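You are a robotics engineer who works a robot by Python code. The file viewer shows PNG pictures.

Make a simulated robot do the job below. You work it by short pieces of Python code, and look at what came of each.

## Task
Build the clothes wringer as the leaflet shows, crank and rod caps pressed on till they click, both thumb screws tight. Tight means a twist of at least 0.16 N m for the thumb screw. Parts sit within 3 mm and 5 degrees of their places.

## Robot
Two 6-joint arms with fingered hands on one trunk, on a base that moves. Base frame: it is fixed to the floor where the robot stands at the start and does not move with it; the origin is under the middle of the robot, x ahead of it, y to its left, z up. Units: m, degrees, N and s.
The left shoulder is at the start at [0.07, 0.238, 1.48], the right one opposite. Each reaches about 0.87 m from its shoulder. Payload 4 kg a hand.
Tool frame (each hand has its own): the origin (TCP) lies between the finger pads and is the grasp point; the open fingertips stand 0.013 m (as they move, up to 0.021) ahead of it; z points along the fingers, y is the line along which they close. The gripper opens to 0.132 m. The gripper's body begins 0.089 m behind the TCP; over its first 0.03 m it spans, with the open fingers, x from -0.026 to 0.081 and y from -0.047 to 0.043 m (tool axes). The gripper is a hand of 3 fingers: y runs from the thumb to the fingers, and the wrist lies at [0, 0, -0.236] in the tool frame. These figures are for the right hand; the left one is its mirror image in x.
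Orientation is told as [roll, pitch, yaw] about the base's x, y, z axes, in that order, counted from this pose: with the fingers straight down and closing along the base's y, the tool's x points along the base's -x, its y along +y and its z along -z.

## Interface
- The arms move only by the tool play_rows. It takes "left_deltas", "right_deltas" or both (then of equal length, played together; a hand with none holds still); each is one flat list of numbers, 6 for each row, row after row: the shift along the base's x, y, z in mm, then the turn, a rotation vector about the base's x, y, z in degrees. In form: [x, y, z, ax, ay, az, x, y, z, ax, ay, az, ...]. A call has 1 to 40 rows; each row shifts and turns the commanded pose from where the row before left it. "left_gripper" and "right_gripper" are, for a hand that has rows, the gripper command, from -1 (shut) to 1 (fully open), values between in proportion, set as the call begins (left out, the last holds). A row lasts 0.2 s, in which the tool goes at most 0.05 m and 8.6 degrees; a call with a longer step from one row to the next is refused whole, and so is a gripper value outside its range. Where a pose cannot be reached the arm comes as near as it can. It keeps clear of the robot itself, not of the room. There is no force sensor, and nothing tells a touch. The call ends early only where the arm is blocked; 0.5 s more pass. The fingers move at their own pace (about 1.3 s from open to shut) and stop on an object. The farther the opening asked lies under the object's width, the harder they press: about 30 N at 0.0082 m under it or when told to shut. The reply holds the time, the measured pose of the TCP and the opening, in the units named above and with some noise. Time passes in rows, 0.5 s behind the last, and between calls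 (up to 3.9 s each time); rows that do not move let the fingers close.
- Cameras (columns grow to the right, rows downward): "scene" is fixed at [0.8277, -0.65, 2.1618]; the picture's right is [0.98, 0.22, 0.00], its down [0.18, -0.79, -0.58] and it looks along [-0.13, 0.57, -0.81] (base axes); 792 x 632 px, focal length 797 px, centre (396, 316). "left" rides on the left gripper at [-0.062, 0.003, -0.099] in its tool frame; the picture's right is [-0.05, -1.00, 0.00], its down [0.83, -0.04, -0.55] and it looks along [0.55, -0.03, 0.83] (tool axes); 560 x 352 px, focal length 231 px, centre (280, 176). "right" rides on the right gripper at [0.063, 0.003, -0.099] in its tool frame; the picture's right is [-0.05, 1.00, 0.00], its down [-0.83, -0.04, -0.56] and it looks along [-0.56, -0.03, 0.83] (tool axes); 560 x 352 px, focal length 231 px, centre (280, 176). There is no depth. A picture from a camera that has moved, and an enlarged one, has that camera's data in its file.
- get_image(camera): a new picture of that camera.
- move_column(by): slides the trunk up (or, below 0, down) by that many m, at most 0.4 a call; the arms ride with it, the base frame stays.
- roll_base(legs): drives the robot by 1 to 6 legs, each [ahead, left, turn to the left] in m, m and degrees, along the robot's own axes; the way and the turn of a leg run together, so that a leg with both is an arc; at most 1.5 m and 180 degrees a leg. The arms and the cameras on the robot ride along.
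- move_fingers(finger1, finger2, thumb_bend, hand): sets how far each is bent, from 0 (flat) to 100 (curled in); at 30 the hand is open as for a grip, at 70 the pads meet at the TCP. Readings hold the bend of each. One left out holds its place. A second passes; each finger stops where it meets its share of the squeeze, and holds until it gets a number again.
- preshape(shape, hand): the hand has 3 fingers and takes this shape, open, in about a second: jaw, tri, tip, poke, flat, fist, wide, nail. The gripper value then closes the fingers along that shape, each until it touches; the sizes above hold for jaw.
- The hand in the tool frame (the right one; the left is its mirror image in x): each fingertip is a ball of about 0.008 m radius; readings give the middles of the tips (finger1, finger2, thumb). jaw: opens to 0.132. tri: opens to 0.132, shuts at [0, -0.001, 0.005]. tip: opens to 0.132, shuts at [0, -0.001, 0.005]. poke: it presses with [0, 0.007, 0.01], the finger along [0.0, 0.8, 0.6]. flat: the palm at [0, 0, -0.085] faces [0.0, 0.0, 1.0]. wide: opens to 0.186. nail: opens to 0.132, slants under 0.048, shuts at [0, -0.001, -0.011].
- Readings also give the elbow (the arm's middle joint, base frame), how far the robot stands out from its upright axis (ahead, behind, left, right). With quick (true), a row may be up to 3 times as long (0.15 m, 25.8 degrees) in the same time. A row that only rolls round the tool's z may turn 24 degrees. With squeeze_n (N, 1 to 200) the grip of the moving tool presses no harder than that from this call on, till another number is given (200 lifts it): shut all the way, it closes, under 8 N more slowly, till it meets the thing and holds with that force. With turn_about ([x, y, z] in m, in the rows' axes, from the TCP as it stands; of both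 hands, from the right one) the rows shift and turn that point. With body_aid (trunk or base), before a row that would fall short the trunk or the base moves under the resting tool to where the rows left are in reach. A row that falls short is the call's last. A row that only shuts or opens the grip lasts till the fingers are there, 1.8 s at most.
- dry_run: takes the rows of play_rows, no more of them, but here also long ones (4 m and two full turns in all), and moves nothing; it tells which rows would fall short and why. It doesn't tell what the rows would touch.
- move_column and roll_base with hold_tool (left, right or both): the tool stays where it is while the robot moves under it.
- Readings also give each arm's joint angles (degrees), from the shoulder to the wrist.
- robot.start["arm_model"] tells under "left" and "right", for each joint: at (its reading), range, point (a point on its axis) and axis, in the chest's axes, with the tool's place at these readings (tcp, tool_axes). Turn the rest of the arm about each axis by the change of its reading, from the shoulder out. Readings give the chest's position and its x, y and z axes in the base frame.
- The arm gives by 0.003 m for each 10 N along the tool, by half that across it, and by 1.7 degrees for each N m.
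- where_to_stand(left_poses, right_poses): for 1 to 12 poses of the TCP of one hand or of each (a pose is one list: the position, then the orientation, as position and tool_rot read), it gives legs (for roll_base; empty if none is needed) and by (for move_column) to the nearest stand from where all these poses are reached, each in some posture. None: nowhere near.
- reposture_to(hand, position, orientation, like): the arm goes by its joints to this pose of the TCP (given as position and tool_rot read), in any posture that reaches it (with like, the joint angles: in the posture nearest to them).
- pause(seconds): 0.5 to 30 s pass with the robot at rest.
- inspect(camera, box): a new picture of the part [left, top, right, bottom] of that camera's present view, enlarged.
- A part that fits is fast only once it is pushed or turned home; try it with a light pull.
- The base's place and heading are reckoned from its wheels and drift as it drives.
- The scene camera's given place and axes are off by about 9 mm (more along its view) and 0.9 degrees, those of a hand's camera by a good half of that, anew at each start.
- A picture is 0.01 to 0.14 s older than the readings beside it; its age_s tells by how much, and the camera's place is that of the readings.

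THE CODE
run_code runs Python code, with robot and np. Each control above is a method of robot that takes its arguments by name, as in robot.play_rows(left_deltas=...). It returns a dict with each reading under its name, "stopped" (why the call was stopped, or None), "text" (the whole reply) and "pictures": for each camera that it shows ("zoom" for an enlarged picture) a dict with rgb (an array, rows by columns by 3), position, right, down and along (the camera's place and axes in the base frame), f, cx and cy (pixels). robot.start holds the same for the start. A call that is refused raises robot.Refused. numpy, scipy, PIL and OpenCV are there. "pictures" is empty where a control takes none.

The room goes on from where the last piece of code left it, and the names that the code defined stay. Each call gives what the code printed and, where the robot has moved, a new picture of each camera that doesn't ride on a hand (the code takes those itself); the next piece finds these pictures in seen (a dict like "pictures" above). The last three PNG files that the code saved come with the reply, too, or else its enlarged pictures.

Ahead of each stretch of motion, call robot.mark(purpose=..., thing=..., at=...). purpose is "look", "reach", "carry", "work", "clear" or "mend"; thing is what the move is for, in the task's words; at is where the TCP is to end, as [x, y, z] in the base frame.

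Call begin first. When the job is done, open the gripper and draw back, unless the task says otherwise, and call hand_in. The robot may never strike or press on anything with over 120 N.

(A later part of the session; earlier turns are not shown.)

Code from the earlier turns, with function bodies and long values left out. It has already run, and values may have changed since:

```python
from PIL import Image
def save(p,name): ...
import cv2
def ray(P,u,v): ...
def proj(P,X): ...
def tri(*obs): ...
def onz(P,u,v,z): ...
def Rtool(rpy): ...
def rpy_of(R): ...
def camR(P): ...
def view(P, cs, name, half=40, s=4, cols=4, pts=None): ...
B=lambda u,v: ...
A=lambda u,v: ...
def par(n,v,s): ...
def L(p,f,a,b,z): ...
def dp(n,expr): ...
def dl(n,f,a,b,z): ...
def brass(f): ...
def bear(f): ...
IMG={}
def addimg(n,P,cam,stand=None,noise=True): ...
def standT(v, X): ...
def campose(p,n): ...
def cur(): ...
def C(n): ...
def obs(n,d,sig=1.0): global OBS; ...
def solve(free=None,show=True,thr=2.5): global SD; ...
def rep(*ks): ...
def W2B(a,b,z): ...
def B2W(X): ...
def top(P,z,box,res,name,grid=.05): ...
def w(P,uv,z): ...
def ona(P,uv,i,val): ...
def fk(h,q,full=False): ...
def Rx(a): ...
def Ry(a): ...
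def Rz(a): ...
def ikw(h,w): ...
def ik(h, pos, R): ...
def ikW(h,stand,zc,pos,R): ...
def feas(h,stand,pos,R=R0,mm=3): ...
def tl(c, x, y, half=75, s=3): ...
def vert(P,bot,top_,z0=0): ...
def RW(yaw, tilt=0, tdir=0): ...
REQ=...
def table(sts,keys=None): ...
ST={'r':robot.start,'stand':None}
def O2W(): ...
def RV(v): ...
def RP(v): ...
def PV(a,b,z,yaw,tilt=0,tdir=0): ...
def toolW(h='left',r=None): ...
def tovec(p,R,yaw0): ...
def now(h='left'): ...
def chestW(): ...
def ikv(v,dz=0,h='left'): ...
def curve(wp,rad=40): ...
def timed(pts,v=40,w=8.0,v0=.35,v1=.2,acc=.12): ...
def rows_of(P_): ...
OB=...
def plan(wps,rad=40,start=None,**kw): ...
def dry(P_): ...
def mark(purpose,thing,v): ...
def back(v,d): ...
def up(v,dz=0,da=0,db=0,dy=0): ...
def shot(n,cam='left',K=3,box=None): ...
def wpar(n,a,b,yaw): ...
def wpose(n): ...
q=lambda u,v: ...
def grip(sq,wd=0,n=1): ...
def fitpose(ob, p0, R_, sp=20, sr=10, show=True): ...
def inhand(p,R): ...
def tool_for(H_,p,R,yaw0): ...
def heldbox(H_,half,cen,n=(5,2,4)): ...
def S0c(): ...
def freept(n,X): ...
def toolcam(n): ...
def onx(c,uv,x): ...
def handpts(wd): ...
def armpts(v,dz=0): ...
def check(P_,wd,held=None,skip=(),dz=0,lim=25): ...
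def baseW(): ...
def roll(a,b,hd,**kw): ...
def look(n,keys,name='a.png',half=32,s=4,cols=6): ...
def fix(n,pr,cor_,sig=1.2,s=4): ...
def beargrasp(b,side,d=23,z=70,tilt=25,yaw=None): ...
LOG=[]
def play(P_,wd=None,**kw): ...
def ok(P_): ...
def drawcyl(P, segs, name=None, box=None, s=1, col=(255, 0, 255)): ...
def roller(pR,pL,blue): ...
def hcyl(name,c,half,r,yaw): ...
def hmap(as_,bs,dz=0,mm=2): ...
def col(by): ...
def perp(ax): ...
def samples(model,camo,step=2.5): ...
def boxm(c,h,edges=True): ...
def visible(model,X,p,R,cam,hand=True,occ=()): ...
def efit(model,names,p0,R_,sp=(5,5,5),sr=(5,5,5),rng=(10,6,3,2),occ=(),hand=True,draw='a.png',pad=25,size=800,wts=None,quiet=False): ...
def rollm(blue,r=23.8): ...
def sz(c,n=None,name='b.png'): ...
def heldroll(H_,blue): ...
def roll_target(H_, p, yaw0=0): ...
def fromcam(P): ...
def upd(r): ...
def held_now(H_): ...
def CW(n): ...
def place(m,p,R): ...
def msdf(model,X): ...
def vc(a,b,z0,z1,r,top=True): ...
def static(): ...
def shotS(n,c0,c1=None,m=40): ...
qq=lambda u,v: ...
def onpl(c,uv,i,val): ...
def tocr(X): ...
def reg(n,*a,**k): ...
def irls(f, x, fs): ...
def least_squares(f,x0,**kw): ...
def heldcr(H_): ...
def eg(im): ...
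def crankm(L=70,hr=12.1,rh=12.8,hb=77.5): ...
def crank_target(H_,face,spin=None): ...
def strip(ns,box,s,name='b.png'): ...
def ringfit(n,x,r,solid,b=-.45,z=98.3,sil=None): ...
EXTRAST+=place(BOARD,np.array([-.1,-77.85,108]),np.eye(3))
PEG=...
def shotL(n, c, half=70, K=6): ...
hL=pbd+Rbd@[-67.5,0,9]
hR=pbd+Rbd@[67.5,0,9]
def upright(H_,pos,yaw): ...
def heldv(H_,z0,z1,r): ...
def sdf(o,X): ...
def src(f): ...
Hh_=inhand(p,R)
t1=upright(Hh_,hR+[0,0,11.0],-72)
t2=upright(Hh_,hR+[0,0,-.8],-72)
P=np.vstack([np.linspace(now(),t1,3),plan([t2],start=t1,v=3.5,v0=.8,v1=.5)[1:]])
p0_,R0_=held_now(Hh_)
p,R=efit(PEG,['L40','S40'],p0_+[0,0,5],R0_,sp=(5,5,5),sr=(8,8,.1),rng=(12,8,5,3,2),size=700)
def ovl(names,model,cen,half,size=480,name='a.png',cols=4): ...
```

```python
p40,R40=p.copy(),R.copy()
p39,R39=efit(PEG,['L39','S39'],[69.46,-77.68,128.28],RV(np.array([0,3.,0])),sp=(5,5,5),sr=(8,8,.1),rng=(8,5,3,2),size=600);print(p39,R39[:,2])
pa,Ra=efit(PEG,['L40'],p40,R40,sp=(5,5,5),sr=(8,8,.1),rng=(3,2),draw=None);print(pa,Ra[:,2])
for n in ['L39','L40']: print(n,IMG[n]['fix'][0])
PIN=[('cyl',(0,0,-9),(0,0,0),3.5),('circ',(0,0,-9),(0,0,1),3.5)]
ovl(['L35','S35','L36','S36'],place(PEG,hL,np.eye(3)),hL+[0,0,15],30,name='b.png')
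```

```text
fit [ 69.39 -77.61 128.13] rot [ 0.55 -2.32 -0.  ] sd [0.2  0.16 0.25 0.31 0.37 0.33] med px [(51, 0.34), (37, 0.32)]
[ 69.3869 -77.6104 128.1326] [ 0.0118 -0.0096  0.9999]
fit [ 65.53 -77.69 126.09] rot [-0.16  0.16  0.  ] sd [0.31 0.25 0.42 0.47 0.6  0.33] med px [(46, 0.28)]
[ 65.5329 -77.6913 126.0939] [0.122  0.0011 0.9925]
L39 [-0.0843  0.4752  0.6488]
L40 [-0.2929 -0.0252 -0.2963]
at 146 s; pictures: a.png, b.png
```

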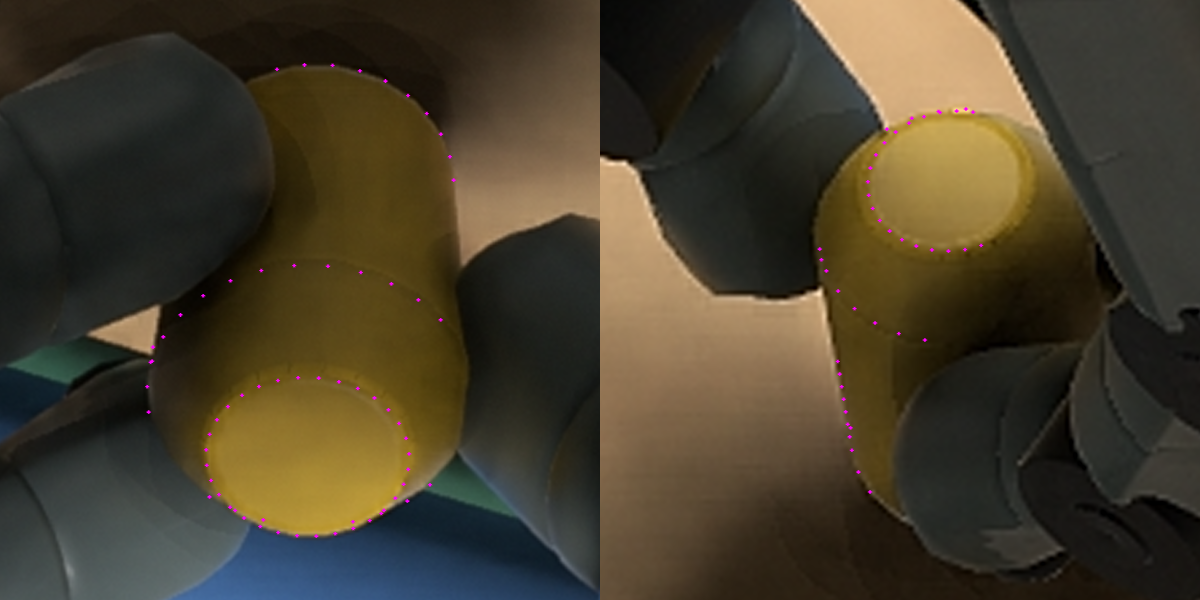

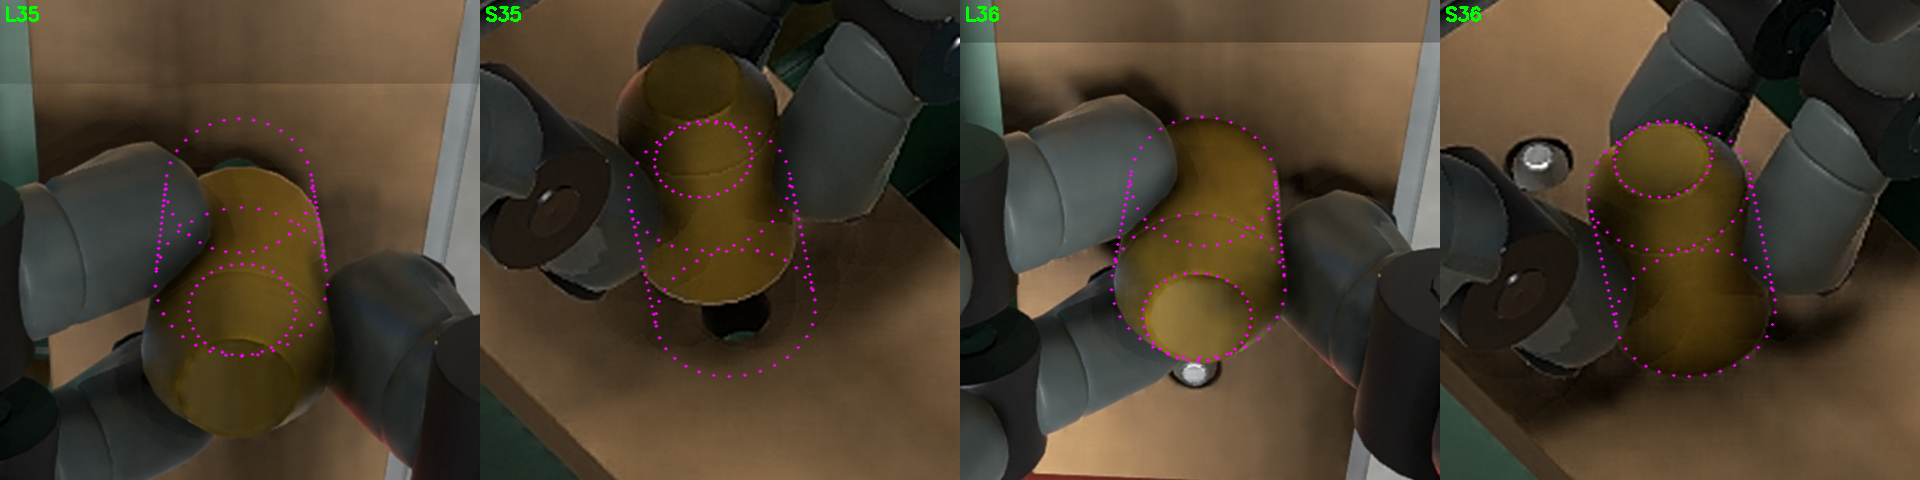

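```python
Hh_=inhand(p40,R40)
cmd=LOG[-1]['P'][-1].copy()
t1=upright(Hh_,hR+[0,0,10.8],-72);print(cmd,t1)
ft=np.array(ST['r']['left_fingertips'])*1000
print((ft@RP(t1).T+t1[:3]-(hR+[0,0,10.8])).round(1))
P=np.vstack([cmd,up(cmd,2.5),np.linspace(up(cmd,4.5),t1,4)]);P[2,:2]=cmd[:2];print(P.round(1))
check(P,20,skip=('board',),dz=0)
if ok(P):
    mark('mend','second guide peg',t1);play(P)
    shot('L41');shotS('S41',(67,-78,130),m=30)
    reg('L41',place(PEG,hR+[0,0,11],np.eye(3)),draw=None)
    p,R=efit(PEG,['L41','S41'],*held_now(Hh_),sp=(4,4,4),sr=(5,5,.1),rng=(8,5,3,2),size=500);print(p,R[:,2],'tip',p-9*R[:,2]-hR)
```

```text
[ 66.8699 -79.4316 138.8371 -72.       0.6388  -3.1972] [ 66.2839 -78.9888 143.1744 -72.      -6.1098  -3.1122]
[[ 12.2  -9.5  11.1]
 [  4.   13.6  12.6]
 [-11.1  -5.1  10.6]]
[[ 66.9 -79.4 138.8 -72.    0.6  -3.2]
 [ 66.9 -79.4 141.3 -72.    0.6  -3.2]
 [ 66.9 -79.4 143.3 -72.    0.6  -3.2]
 [ 66.7 -79.3 143.3 -72.   -1.6  -3.2]
 [ 66.5 -79.1 143.2 -72.   -3.9  -3.1]
 [ 66.3 -79.  143.2 -72.   -6.1  -3.1]]
rows 5 clear {'postR': (6, 0.0, 12)} | joint margin 15.6 at 2 [-13.  10. 114.   7. -99.  -8.] q7 [-8, -7, -5]
at [ 65.4 -79.6 144.4 -71.7  -5.8  -2.9] err [-0.9 -0.6  1.3  0.3  0.3  0.2] grip 0.0079 t 147.5 zc 1.4478
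reg L41 tcp true-nominal [-0.32  0.25  0.34] rot [ 0.04  0.05 -0.03]
fit [ 65.81 -77.86 128.69] rot [ 0.95 -0.49  0.  ] sd [0.28 0.15 0.22 0.29 0.55 0.33] med px [(48, 0.35), (37, 0.53)]
[ 65.8121 -77.8561 128.6864] [-0.0026 -0.0125  0.9999] tip [-1.1811  0.0427  2.6757]
at 147 s; pictures: scene, a.png
```

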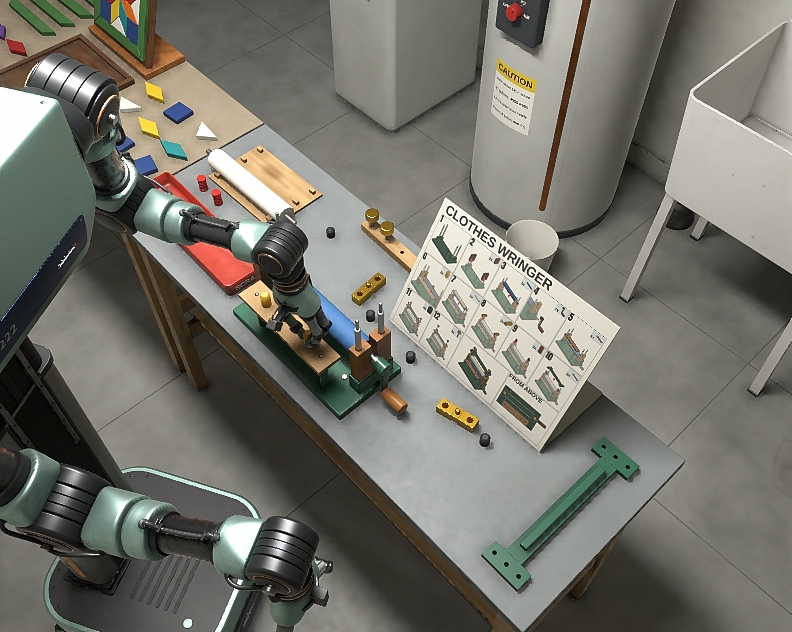

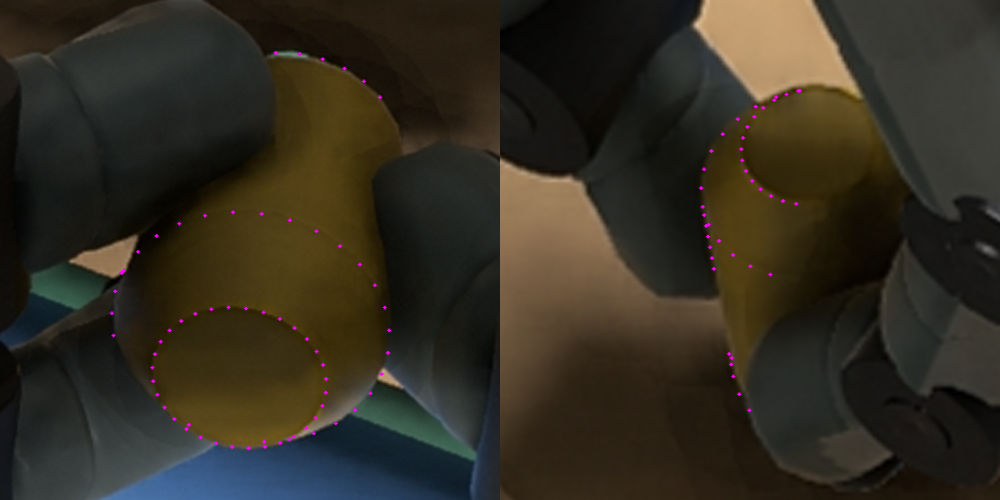

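```python
Hh_=inhand(p,R);n0=now()
t1=up(n0,-.8,da=1.25,db=-.05);t2=up(t1,-4.4)
P=np.vstack([n0,t1,up(t1,-1.2),up(t1,-2.8),t2])
if ok(P):
    mark('carry','second guide peg',up(t1,-11));play(P)
    shot('L42');shotS('S42',(67,-78,130),m=30)
    reg('L42',place(PEG,hR+[0,0,7],np.eye(3)),draw=None)
    p,R=efit(PEG,['L42','S42'],*held_now(Hh_),sp=(4,4,4),sr=(5,5,.1),rng=(8,5,3,2),size=400);print(p,R[:,2],'tip',p-9*R[:,2]-hR)
```

```text
at [ 67.3 -79.3 139.1 -71.7  -5.9  -2.8] err [ 1.   0.1 -0.5 -0.  -0.1  0.1] grip 0.0079 t 148.5 zc 1.4478
reg L42 tcp true-nominal [-0.68  0.38  0.48] rot [ 0.09 -0.    0.04]
fit [ 67.25 -77.62 123.84] rot [0.29 0.48 0.  ] sd [0.3  0.17 0.24 0.3  0.58 0.33] med px [(51, 0.51), (35, 0.29)]
[ 67.2522 -77.6156 123.8413] [ 0.0033 -0.0176  0.9998] tip [ 0.2054  0.3291 -2.1686]
at 149 s; pictures: scene, a.png
```

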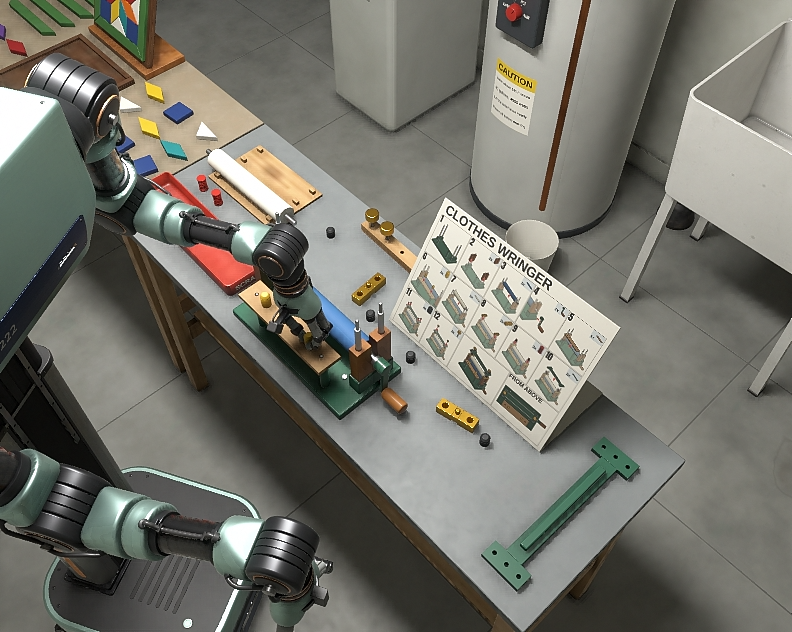

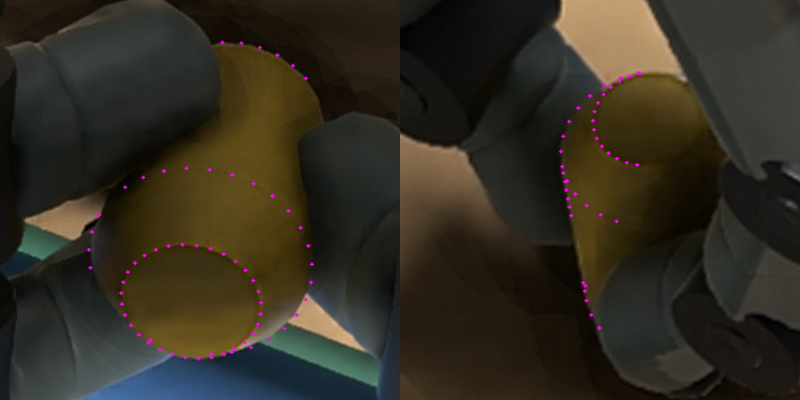

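```python
Hh_=inhand(p,R);n0=now()
P=np.vstack([n0,up(n0,-2.5),up(n0,-5.2),up(n0,-7.3)])
if ok(P):
    play(P)
    shot('L43');shotS('S43',(67,-78,130),m=30)
    reg('L43',place(PEG,hR,np.eye(3)),draw=None)
    p,R=efit(PEG,['L43','S43'],*held_now(Hh_),sp=(4,4,4),sr=(5,5,.1),rng=(8,5,3,2),size=400);print(p,R[:,2],p-hR)
print(baseW(),chestW() if True else 0)
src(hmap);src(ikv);print(REQ.keys())
```

```text
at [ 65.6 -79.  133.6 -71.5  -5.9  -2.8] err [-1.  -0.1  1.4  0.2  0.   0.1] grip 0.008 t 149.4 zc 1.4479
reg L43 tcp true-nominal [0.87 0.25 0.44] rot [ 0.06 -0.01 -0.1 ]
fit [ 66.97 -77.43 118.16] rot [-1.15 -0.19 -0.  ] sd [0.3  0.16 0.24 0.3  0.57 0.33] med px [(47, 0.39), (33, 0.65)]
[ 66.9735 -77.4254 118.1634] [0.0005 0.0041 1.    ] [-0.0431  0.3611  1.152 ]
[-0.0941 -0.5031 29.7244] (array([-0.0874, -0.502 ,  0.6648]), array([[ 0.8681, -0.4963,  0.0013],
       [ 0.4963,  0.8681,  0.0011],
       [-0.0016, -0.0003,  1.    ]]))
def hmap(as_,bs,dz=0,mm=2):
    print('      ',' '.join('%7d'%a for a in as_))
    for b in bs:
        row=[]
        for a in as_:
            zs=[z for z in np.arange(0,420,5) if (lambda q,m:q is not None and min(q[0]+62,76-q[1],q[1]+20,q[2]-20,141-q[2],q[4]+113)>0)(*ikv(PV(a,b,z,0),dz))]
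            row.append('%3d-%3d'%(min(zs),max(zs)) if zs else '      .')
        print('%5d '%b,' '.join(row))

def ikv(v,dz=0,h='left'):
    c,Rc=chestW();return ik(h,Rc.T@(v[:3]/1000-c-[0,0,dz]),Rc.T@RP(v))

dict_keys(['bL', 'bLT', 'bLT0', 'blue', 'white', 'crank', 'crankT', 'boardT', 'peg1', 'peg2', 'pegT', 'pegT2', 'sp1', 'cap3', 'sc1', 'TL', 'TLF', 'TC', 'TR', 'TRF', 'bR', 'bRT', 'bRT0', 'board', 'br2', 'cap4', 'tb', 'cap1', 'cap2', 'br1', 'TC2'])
at 149 s; pictures: scene, a.png
```

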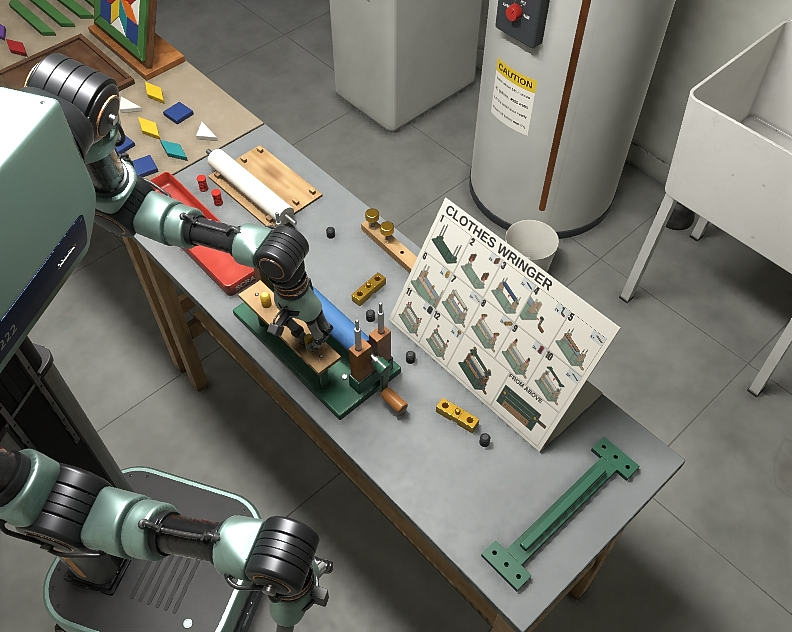

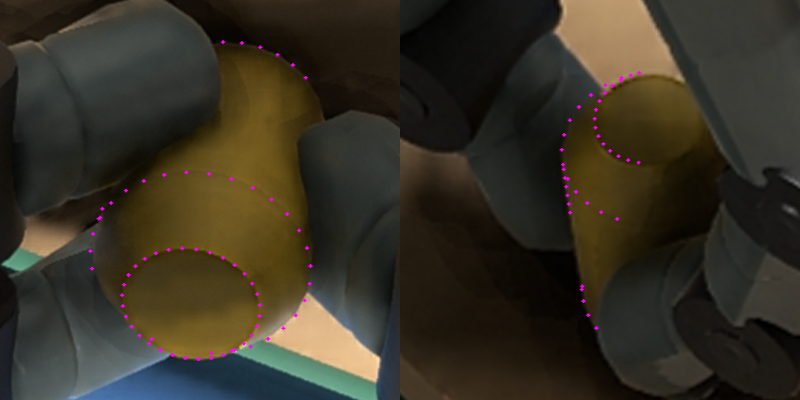

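```python
OB['pegR']=('c',67,-78,10,117,149)
zc=ST['r']['chest position'][2];print(zc)
for dz in (0,-.03,-.05):
    print(dz);hmap([-500,-432,-350,-250,-150,-50,50],[262,200,137,60,0,-60,-120],dz)
print(.0493)
hmap([-432,-350,-250,-150,-50,0,50],[262,200,137,60,0,-60],1.493-zc)
```

```text
1.4479
0
          -500    -432    -350    -250    -150     -50      50
  262        . 210-215 135-180  85-175  70-220  85-395 130-390
  200  170-190 100-150  45-125   5-125   0-165   5-260  40-380
  137   85-120  25- 95   0- 85   0- 95   0-130   0-210   0-400
   60   10- 60   0- 45   0- 45   0- 70   0-110   0-190   0-415
    0    0- 30   0- 15   0- 20   0- 55   0-110   0-190   0-395
  -60    0-  0       .   0-  0   0- 40   0-120   0-210   0-255
 -120        .       .       .   0- 30   0-130   0-220   0-210
-0.03
          -500    -432    -350    -250    -150     -50      50
  262        . 180-185 105-150  55-145  40-190  55-365 100-360
  200  140-160  70-120  15- 95   0- 95   0-135   0-230  10-350
  137   55- 90   0- 65   0- 55   0- 65   0-100   0-180   0-370
   60    0- 30   0- 15   0- 15   0- 40   0- 80   0-160   0-400
    0    0-  0       .       .   0- 25   0- 80   0-160   0-365
  -60        .       .       .   0- 10   0- 90   0-180   0-225
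 -120        .       .       .   0-  0   0-100   0-190   0-180
-0.05
          -500    -432    -350    -250    -150     -50      50
  262        . 160-165  85-130  35-125  20-170  35-415  80-340
  200  120-140  50-100   0- 75   0- 75   0-115   0-210   0-330
  137   35- 70   0- 45   0- 35   0- 45   0- 80   0-160   0-350
   60    0- 10       .       .   0- 20   0- 60   0-140   0-380
    0        .       .       .   0-  5   0- 60   0-140   0-345
  -60        .       .       .       .   0- 70   0-160   0-205
 -120        .       .       .       .   0- 80   0-170   0-160
0.0493
          -432    -350    -250    -150     -50       0      50
  262  255-260 180-225 130-220 115-265 130-415 150-415 175-415
  200  145-195  90-170  50-170  40-210  50-305  65-415  85-415
  137   70-140  25-130   0-140   0-175   0-255   5-340  20-415
   60    5- 90   0- 90   0-115   0-155   0-235   0-305   0-415
    0    0- 60   0- 65   0-100   0-155   0-235   0-310   0-415
  -60    0- 35   0- 45   0- 85   0-165   0-255   0-340   0-300
at 149 s; pictures: none, as the robot has not moved
```

```python
n0=now()
gW=PV(-432,137.4,33,1.3);preW=up(gW,52)
w1=back(n0,45);w1[4:]*=.7
P1=plan([w1],start=n0,v=14,v0=.3,v1=1)
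P2=plan([PV(30,0,195,-50),PV(-50,150,185,-20),PV(-200,190,115,0),PV(-350,165,92,1.3),preW],start=w1,rad=60)
P=np.vstack([n0,P1,P2[1:]]);print(P.round(0))
check(P[1:],36);check(P[5:],64);print(ok(P))
```

```text
[[  67.  -79.  134.  -72.   -6.   -3.]
 [  67.  -79.  134.  -72.   -6.   -3.]
 [  66.  -79.  139.  -72.   -6.   -3.]
 [  65.  -79.  146.  -72.   -5.   -3.]
 [  64.  -80.  155.  -72.   -5.   -2.]
 [  63.  -80.  167.  -72.   -5.   -2.]
 [  62.  -81.  179.  -72.   -4.   -2.]
 [  57.  -68.  181.  -68.   -3.   -2.]
 [  49.  -47.  185.  -63.   -2.   -1.]
 [  37.  -19.  190.  -56.   -1.   -1.]
 [  22.   14.  192.  -48.   -0.   -0.]
 [   4.   48.  192.  -40.   -0.   -0.]
 [ -14.   83.  189.  -33.    0.    0.]
 [ -34.  117.  186.  -27.    0.    0.]
 [ -60.  144.  178.  -20.    0.    0.]
 [ -93.  161.  165.  -14.    0.    0.]
 [-127.  171.  149.  -10.    0.    0.]
 [-162.  179.  133.   -5.    0.    0.]
 [-198.  184.  120.   -2.    0.    0.]
 [-236.  183.  110.    0.    0.    0.]
 [-274.  178.  104.    1.    0.    0.]
 [-313.  171.   98.    1.    0.    0.]
 [-350.  163.   93.    1.    0.    0.]
 [-380.  154.   90.    1.    0.    0.]
 [-404.  147.   87.    1.    0.    0.]
 [-421.  141.   86.    1.    0.    0.]
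 [-432.  137.   85.    1.    0.    0.]]
rows 25 clear {'postR': (3, 0.0, 12), 'board': (1, 0.0, 24), 'pegR': (7, 0.0, 24), 'white': (22, 23.7, 24)} | joint margin 8.0 at 19 [-47.  72.  68.  97. -41.  27.] q7 [-5, 42, -8]
rows 21 clear {'pegR': (23, 0.0, 0)} | joint margin 8.0 at 15 [-47.  72.  68.  97. -41.  27.] q7 [-3, 43, -8]
True
at 149 s; pictures: scene
```

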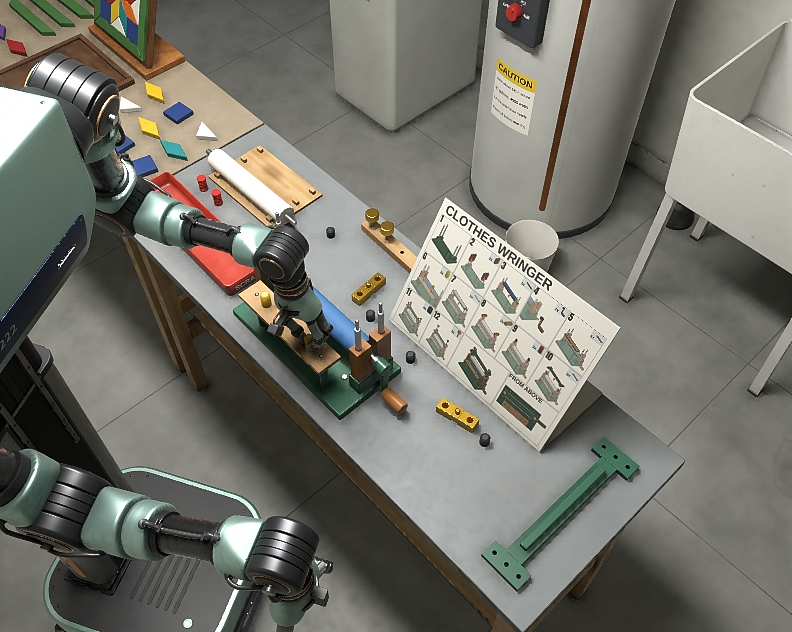

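```python
P[1,2]+=.6
check(P[1:],64,skip=('board',))
mark('clear','second guide peg',w1);play(P[:7],wd=36)
mark('reach','white roller',gW);play(P[6:],wd=64)
EXTRAST+=place(PEG,hR,np.eye(3))+place(PEG,hL,np.eye(3))
shot('L44');shotS('S44',(67,-78,130),(-67,-78,130),m=25)
pR_,RR_=efit(PEG,['S44'],hR,np.eye(3),sp=(.3,.3,3),sr=(2,2,.1),rng=(5,3,2),size=400,draw='b.png');print(pR_-hR,RR_[:,2])
Image.fromarray(IMG['L44']['P']['rgb']).resize((1120,704)).save('a.png')
```

```text
rows 25 clear {'postR': (5, 0.0, 12), 'pegR': (20, 2.7, 0)} | joint margin 8.0 at 19 [-47.  72.  68.  97. -41.  27.] q7 [-5, 42, -8]
at [ 61.3 -81.1 176.6 -71.7  -4.2  -2.1] err [-0.6 -0.1 -2.2 -0.  -0.  -0.1] grip 0.0377 t 151.9 zc 1.4478
at [-433.1  137.7   80.7    1.3    0.1    0.1] err [-1.1  0.3 -4.3  0.   0.1  0.1] grip 0.0632 t 156.9 zc 1.4473
fit [ 66.52 -78.09 118.59] rot [0.38 0.62 0.  ] sd [0.82 0.52 1.45 0.38 0.46 0.33] med px [(112, 0.27)]
[-0.4979 -0.3028  1.5819] [ 0.0109 -0.0067  0.9999]
at 157 s; pictures: scene, b.png, a.png
```

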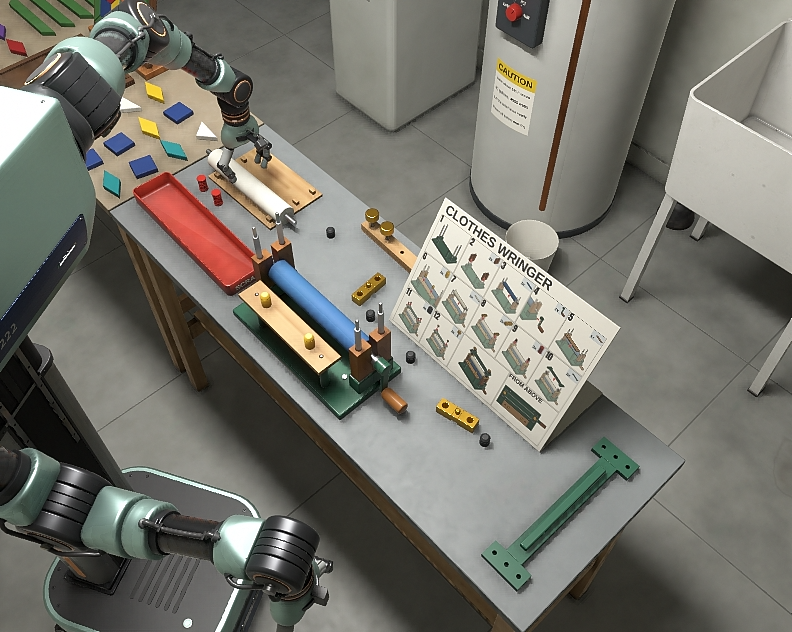

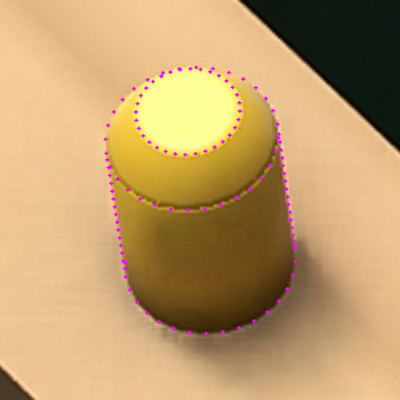

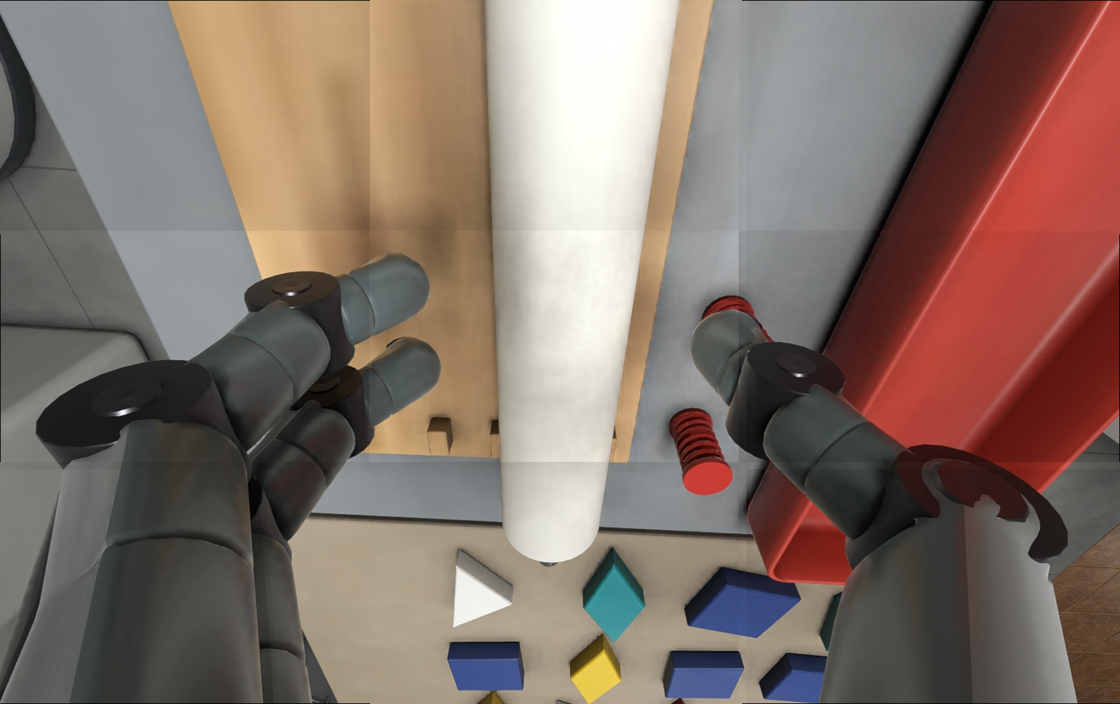

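```python
for h_ in (hL,hR):
    q_,Q_=efit(PEG,['S44'],h_,np.eye(3),sp=(.03,.03,3),sr=(.3,.3,.1),rng=(5,3,2),draw=None);print(q_-h_)
shotS('S45',(-600,137,30),(-260,137,30),m=20)
WR=rollm(False)
reg('L44',place(WR,np.array([-432,137.4,32]),Rz(1.3)),draw=None)
p,R=efit(WR,['L44','S45'],[-432,137.4,32],Rz(1.3),sp=(4,4,2),sr=(.1,1,2),rng=(10,6,3,2),size=700);print(p,R[:,0],now())
```

```text
fit [-68.06 -77.74 116.57] rot [ 1.02 -0.06  0.  ] sd [0.1  0.09 0.34 0.32 0.47 0.33] med px [(112, 0.52)]
[-0.0789 -0.1477 -0.4172]
fit [ 66.93 -77.92 118.78] rot [ 0.91 -0.03 -0.  ] sd [0.09 0.09 0.35 0.31 0.42 0.33] med px [(113, 0.49)]
[-0.0865 -0.1333  1.7698]
reg L44 tcp true-nominal [ 0.92  0.69 -0.17] rot [ 0.   -0.01 -0.  ]
fit [-432.52  137.27   31.66] rot [-0.    0.21 -0.01] sd [0.19 0.04 0.12 0.33 0.05 0.03] med px [(88, 0.64), (182, 0.47)]
[-432.5168  137.2697   31.6619] [ 0.9997  0.0225 -0.0037] [-432.1498  138.4303   80.4993    1.3096    0.0904    0.1011]
at 157 s; pictures: a.png
```

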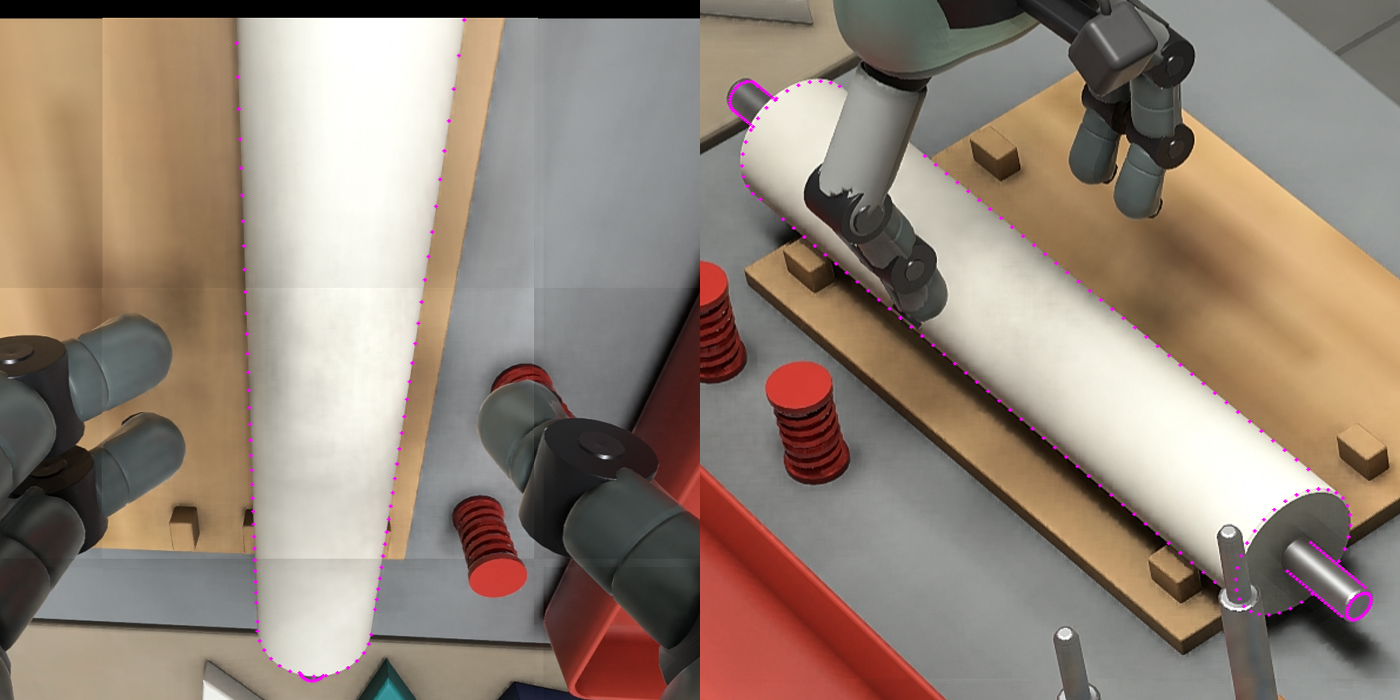

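```python
q_,Q_=efit(PEG,['L36','S36'],hL,np.eye(3),sp=(3,3,3),sr=(3,3,.1),rng=(5,3,2),draw=None);print(q_-hL)
pw,Rw_=p.copy(),R.copy()
gW=PV(p[0],p[1],32.5,1.3)
P=plan([gW],v=14,v0=.4,v1=.3);check(P,64,skip=('white',));
if ok(P):
    mark('reach','white roller',gW);play(P);grip(30)
    shot('L46');shotS('S46',(-600,137,30),(-260,137,30),m=20)
    reg('L46',place(WR,pw,Rw_),draw=None)
    p,R=efit(WR,['L46','S46'],pw,Rw_,sp=(4,4,2),sr=(.1,1,2),rng=(6,3,2),draw=None);Hh_=inhand(p,R);print(Hh_)
```

```text
fit [-68.25 -77.93 116.93] rot [-0.1   0.01 -0.  ] sd [0.2  0.19 0.28 0.4  0.31 0.33] med px [(52, 0.49), (63, 0.55)]
[-0.2646 -0.3387 -0.0617]
rows 6 clear {'table': (19, 6.0, 0), 'sp2': (25, 6.0, 26)} | joint margin 1.5 at 6 [-31.  53.  30. 106. -45. -15.] q7 [-7, -10, -15]
at [-432.1  137.1   34.7    1.4    0.1    0.1] err [ 0.4 -0.2  2.2  0.1  0.1  0.1] grip 0.0632 t 158.7 zc 1.4473
grip 0.0426 [57.0, 57.0, 57.0] [[-0.0133, 0.0292, 0.0043], [0.0121, 0.0301, 0.0049], [-0.0001, -0.0284, 0.003]] t 160.9 [-431.7  136.6   34.3    1.2    0.2    0.1]
reg L46 tcp true-nominal [-0.15  0.35 -0.57] rot [ 0. -0. -0.]
fit [-432.59  137.23   31.38] rot [-0.   -0.17 -0.1 ] sd [0.19 0.04 0.1  0.33 0.04 0.03] med px [(70, 0.34), (155, 0.58)]
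(array([0.6911, 0.3348, 2.3573]), array([[-1.    , -0.0007,  0.0033],
       [-0.0007,  1.    , -0.0021],
       [-0.0033, -0.0021, -1.    ]]))
at 161 s; pictures: scene, 1077_zoom.png, 1079_zoom.png, 1080_zoom.png
```

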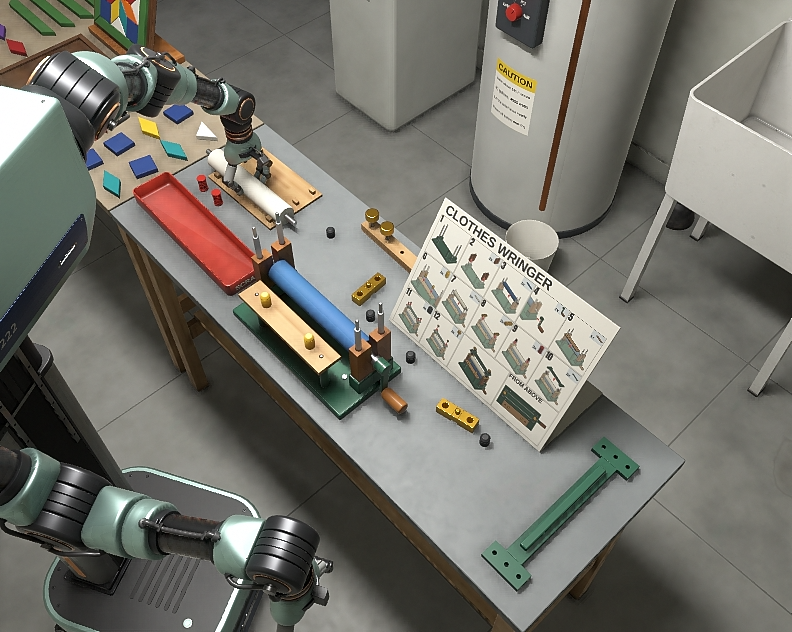

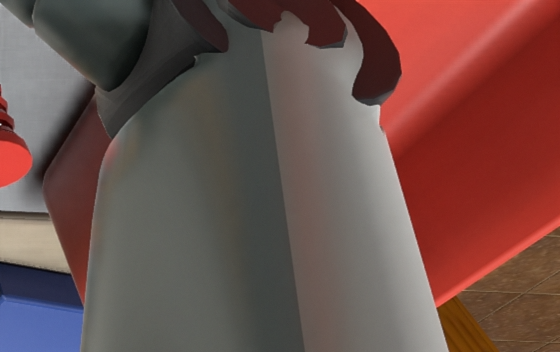

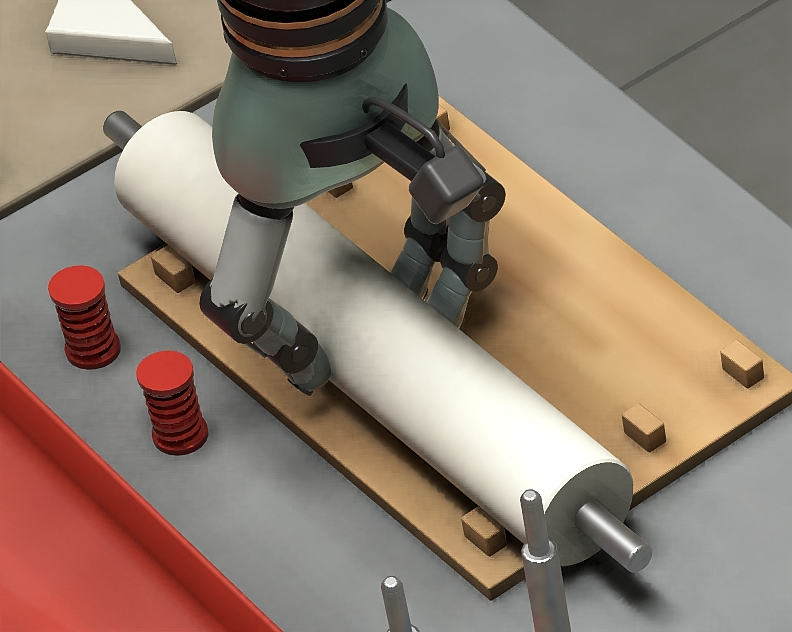

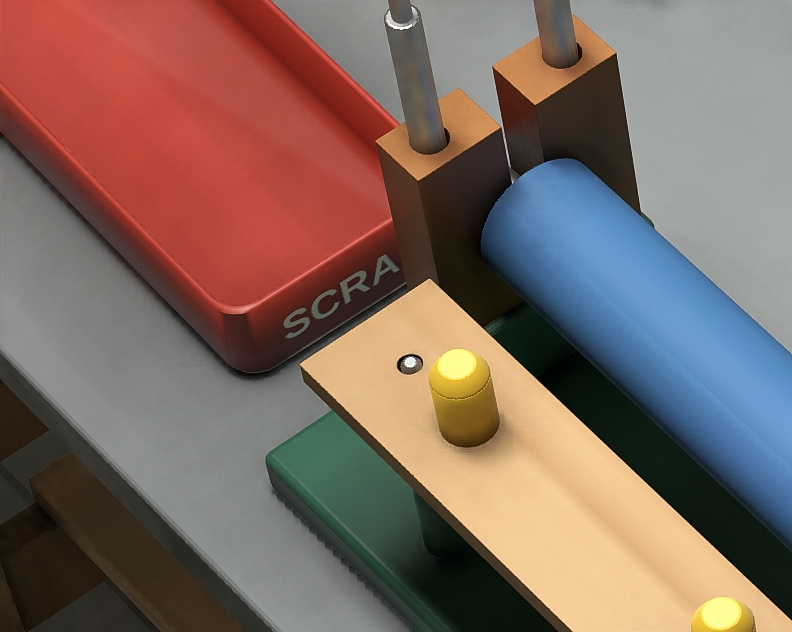

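```python
OBw=OB.pop('white',None)
held=heldroll(Hh_,False);dzc=1.493-ST['r']['chest position'][2];print(dzc)
n1=up(now(),dzc*1000)
tA=roll_target(Hh_,(0,0,256));tB=roll_target(Hh_,(0,0,172));print(tA,tB)
P=plan([PV(-405,160,125,1),PV(-250,225,175,1),PV(-110,205,222,0),PV(-10,105,268,0),up(tA,12),tA],start=n1,rad=50);print(P.round(0))
check(P,48,held,dz=dzc)
print(np.array([ikv(v,dzc)[0] for v in P]).round(0))
```

```text
0.0464
[  0.6991  -0.3343 258.3551   0.0405   0.1868   0.0001] [  0.6991  -0.3343 174.3551   0.0405   0.1868   0.0001]
[[-432.  137.   80.    1.    0.    0.]
 [-423.  144.   94.    1.    0.    0.]
 [-407.  155.  113.    1.    0.    0.]
 [-380.  170.  131.    1.    0.    0.]
 [-347.  184.  144.    1.    0.    0.]
 [-313.  199.  155.    1.    0.    0.]
 [-278.  212.  166.    1.    0.    0.]
 [-242.  219.  178.    1.    0.    0.]
 [-206.  219.  190.    1.    0.    0.]
 [-170.  214.  202.    0.    0.    0.]
 [-134.  206.  214.    0.    0.    0.]
 [-101.  191.  227.    0.    0.    0.]
 [ -73.  168.  239.    0.    0.    0.]
 [ -47.  142.  251.    0.    0.    0.]
 [ -23.  113.  262.    0.    0.    0.]
 [  -9.   79.  268.    0.    0.    0.]
 [  -4.   48.  269.    0.    0.    0.]
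 [  -2.   24.  269.    0.    0.    0.]
 [   0.    6.  266.    0.    0.    0.]
 [   1.   -0.  258.    0.    0.    0.]]
rows 19 clear {'rodLB': (10, 16.7, 72), 'rodRB': (14, 18.7, 65), 'rodLF': (14, 19.0, 71), 'rodRF': (14, 19.0, 63)} | joint margin 3.9 at 0 [-33.  54.  33. 106. -45. -13.] q7 [-13, 46, 84]
[[-33.  54.  33. 106. -45. -13.]
 [-38.  57.  39. 108. -44.  -9.]
 [-44.  61.  46. 110. -42.  -3.]
 [-48.  66.  52. 111. -41.   3.]
 [-48.  69.  56. 109. -41.  10.]
 [-45.  71.  59. 104. -44.  16.]
 [-40.  72.  61.  98. -47.  22.]
 [-36.  72.  64.  93. -51.  28.]
 [-33.  73.  68.  88. -53.  35.]
 [-30.  73.  73.  83. -57.  41.]
 [-25.  72.  77.  78. -62.  46.]
 [-22.  71.  83.  74. -66.  53.]
 [-21.  71.  89.  71. -68.  59.]
 [-20.  70.  96.  68. -72.  66.]
 [-18.  67. 102.  64. -77.  71.]
 [-18.  65. 108.  61. -81.  77.]
 [-19.  63. 114.  58. -83.  81.]
 [-20.  60. 118.  55. -85.  84.]
 [-20.  57. 120.  52. -87.  85.]
 [-20.  54. 120.  49. -89.  84.]]
at 161 s; pictures: none, as the robot has not moved
```

```python
tB=roll_target(Hh_,(0,0,180))
mark('carry','white roller',roll_target(Hh_,(0,0,146)))
col(dzc)
shot('L47');p_,R_=held_now(Hh_);p,R=efit(WR,['L47'],p_,R_,sp=(1,2,3),sr=(.1,2,2),rng=(8,5,3,2),draw=None);print(inhand(p,R)[0],R[:,0])
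P=plan([PV(-405,160,125,1),PV(-250,225,175,1),PV(-110,205,222,0),PV(-10,105,272,0),up(tA,22,db=3),up(tA,-10),tB],rad=45);print(P[-10:].round(0))
check(P,48,held)
go=ok(P) and np.linalg.norm(inhand(p,R)[0]-Hh_[0])<3 and abs(R[2,0])<.03;print(go)
```

```text
col 0.0464 [-432.   136.4   81.1    1.3    0.1    0.1] zc 1.4942 t 162.1
fit [-433.5   136.48   78.28] rot [ 0.   -0.41 -0.02] sd [0.98 0.04 0.15 0.33 0.14 0.03] med px [(68, 0.24)]
[1.5233 0.1503 2.8569] [0.9997 0.0217 0.0093]
[[-71. 166. 242.   0.   0.   0.]
 [-45. 140. 255.   0.   0.   0.]
 [-21. 111. 266.   0.   0.   0.]
 [ -8.  76. 274.   0.   0.   0.]
 [ -3.  37. 277.   0.   0.   0.]
 [  1.   2. 268.   0.   0.   0.]
 [  1.  -0. 236.   0.   0.   0.]
 [  1.  -0. 212.   0.   0.   0.]
 [  1.  -0. 194.   0.   0.   0.]
 [  1.  -0. 182.   0.   0.   0.]]
rows 21 clear {'rodLB': (11, 21.0, 66), 'rodRB': (11, 21.0, 58), 'rodLF': (11, 21.0, 70), 'rodRF': (11, 21.0, 62), 'bL': (8, 21.0, 72), 'bR': (8, 21.0, 64)} | joint margin 4.6 at 0 [-34.  54.  33. 107. -44. -13.] q7 [-13, 53, 72]
True
at 162 s; pictures: scene, 1098_zoom.png, 1099_zoom.png, 1100_zoom.png
```

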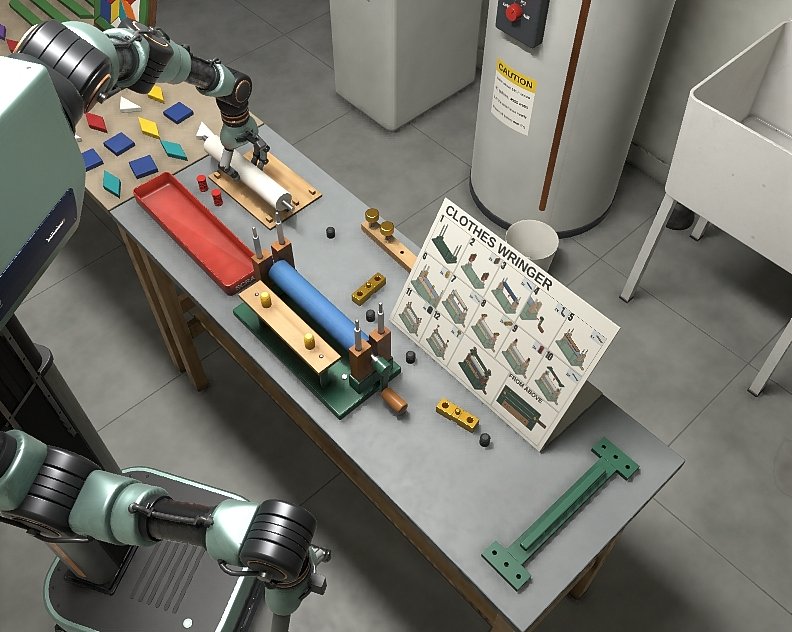

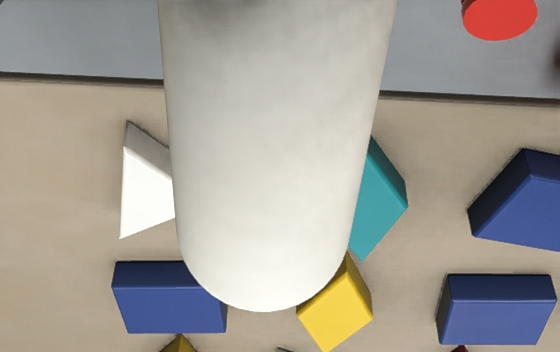

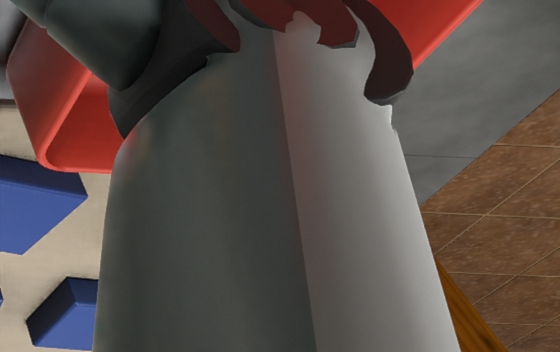

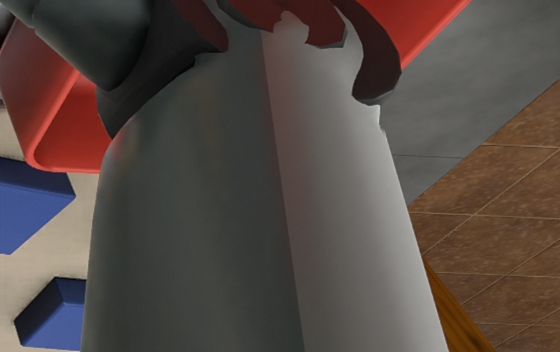

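```python
def tiny(): Image.new('RGB',(8,8)).save('a.png')
Hh_=(Hh_[0]+[0,0,.4],inhand(p,R)[1])
tA=roll_target(Hh_,(0,0,256));tB=roll_target(Hh_,(0,0,180))
P=plan([PV(-405,160,125,1),PV(-250,225,175,1),PV(-110,205,222,0),PV(-10,105,272,0),up(tA,22,db=0),up(tA,-10),tB],rad=45,v=34);print(P[-10:].round(0))
check(P,48,held)
if ok(P):
    play(P)
    shot('L48');shotS('S48',(-170,0,180),(170,0,180),m=25)
    p_,R_=held_now(Hh_)
    reg('L48',place(WR,p_,R_),draw=None)
    p,R=efit(WR,['L48','S48'],*held_now(Hh_),sp=(3,3,3),sr=(.1,2,2),rng=(8,5,3,2),size=700);print(p,R[:,0],p+R[:,0]*150,p-R[:,0]*150)
```

```text
[[-44. 139. 255.   0.   0.   0.]
 [-23. 114. 265.   0.   0.   0.]
 [-10.  85. 273.   0.   0.   0.]
 [ -5.  52. 276.   0.   0.   0.]
 [ -1.  19. 277.   0.   0.   0.]
 [  1.  -0. 257.   0.   1.   0.]
 [  1.  -0. 230.   0.   1.   0.]
 [  1.  -0. 208.   0.   1.   0.]
 [  1.  -0. 192.   0.   1.   0.]
 [  1.  -0. 183.   0.   1.   0.]]
rows 24 clear {'rodLB': (11, 24.0, 66), 'rodRB': (11, 24.0, 58), 'rodLF': (11, 24.0, 70), 'rodRF': (11, 24.0, 62), 'bL': (9, 24.0, 72), 'bR': (8, 24.0, 64)} | joint margin 4.6 at 0 [-34.  54.  33. 107. -44. -13.] q7 [-13, 50, 72]
at [  0.9  -2.  182.   -0.1   0.7  -0.3] err [ 0.2 -1.7 -0.7 -0.1  0.1 -0.3] grip 0.0421 t 167.3 zc 1.4936
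reg L48 tcp true-nominal [0.08 1.67 0.91] rot [-0.    0.08  0.03]
fit [ -0.87  -0.57 178.73] rot [-0.   -0.22 -0.07] sd [0.15 0.04 0.1  0.33 0.04 0.03] med px [(61, 0.25), (153, 0.69)]
[ -0.866   -0.5658 178.7344] [ 1.     -0.0033  0.0007] [149.1332  -1.0594 178.8439] [-150.8651   -0.0721  178.6249]
at 167 s; pictures: scene, a.png
```

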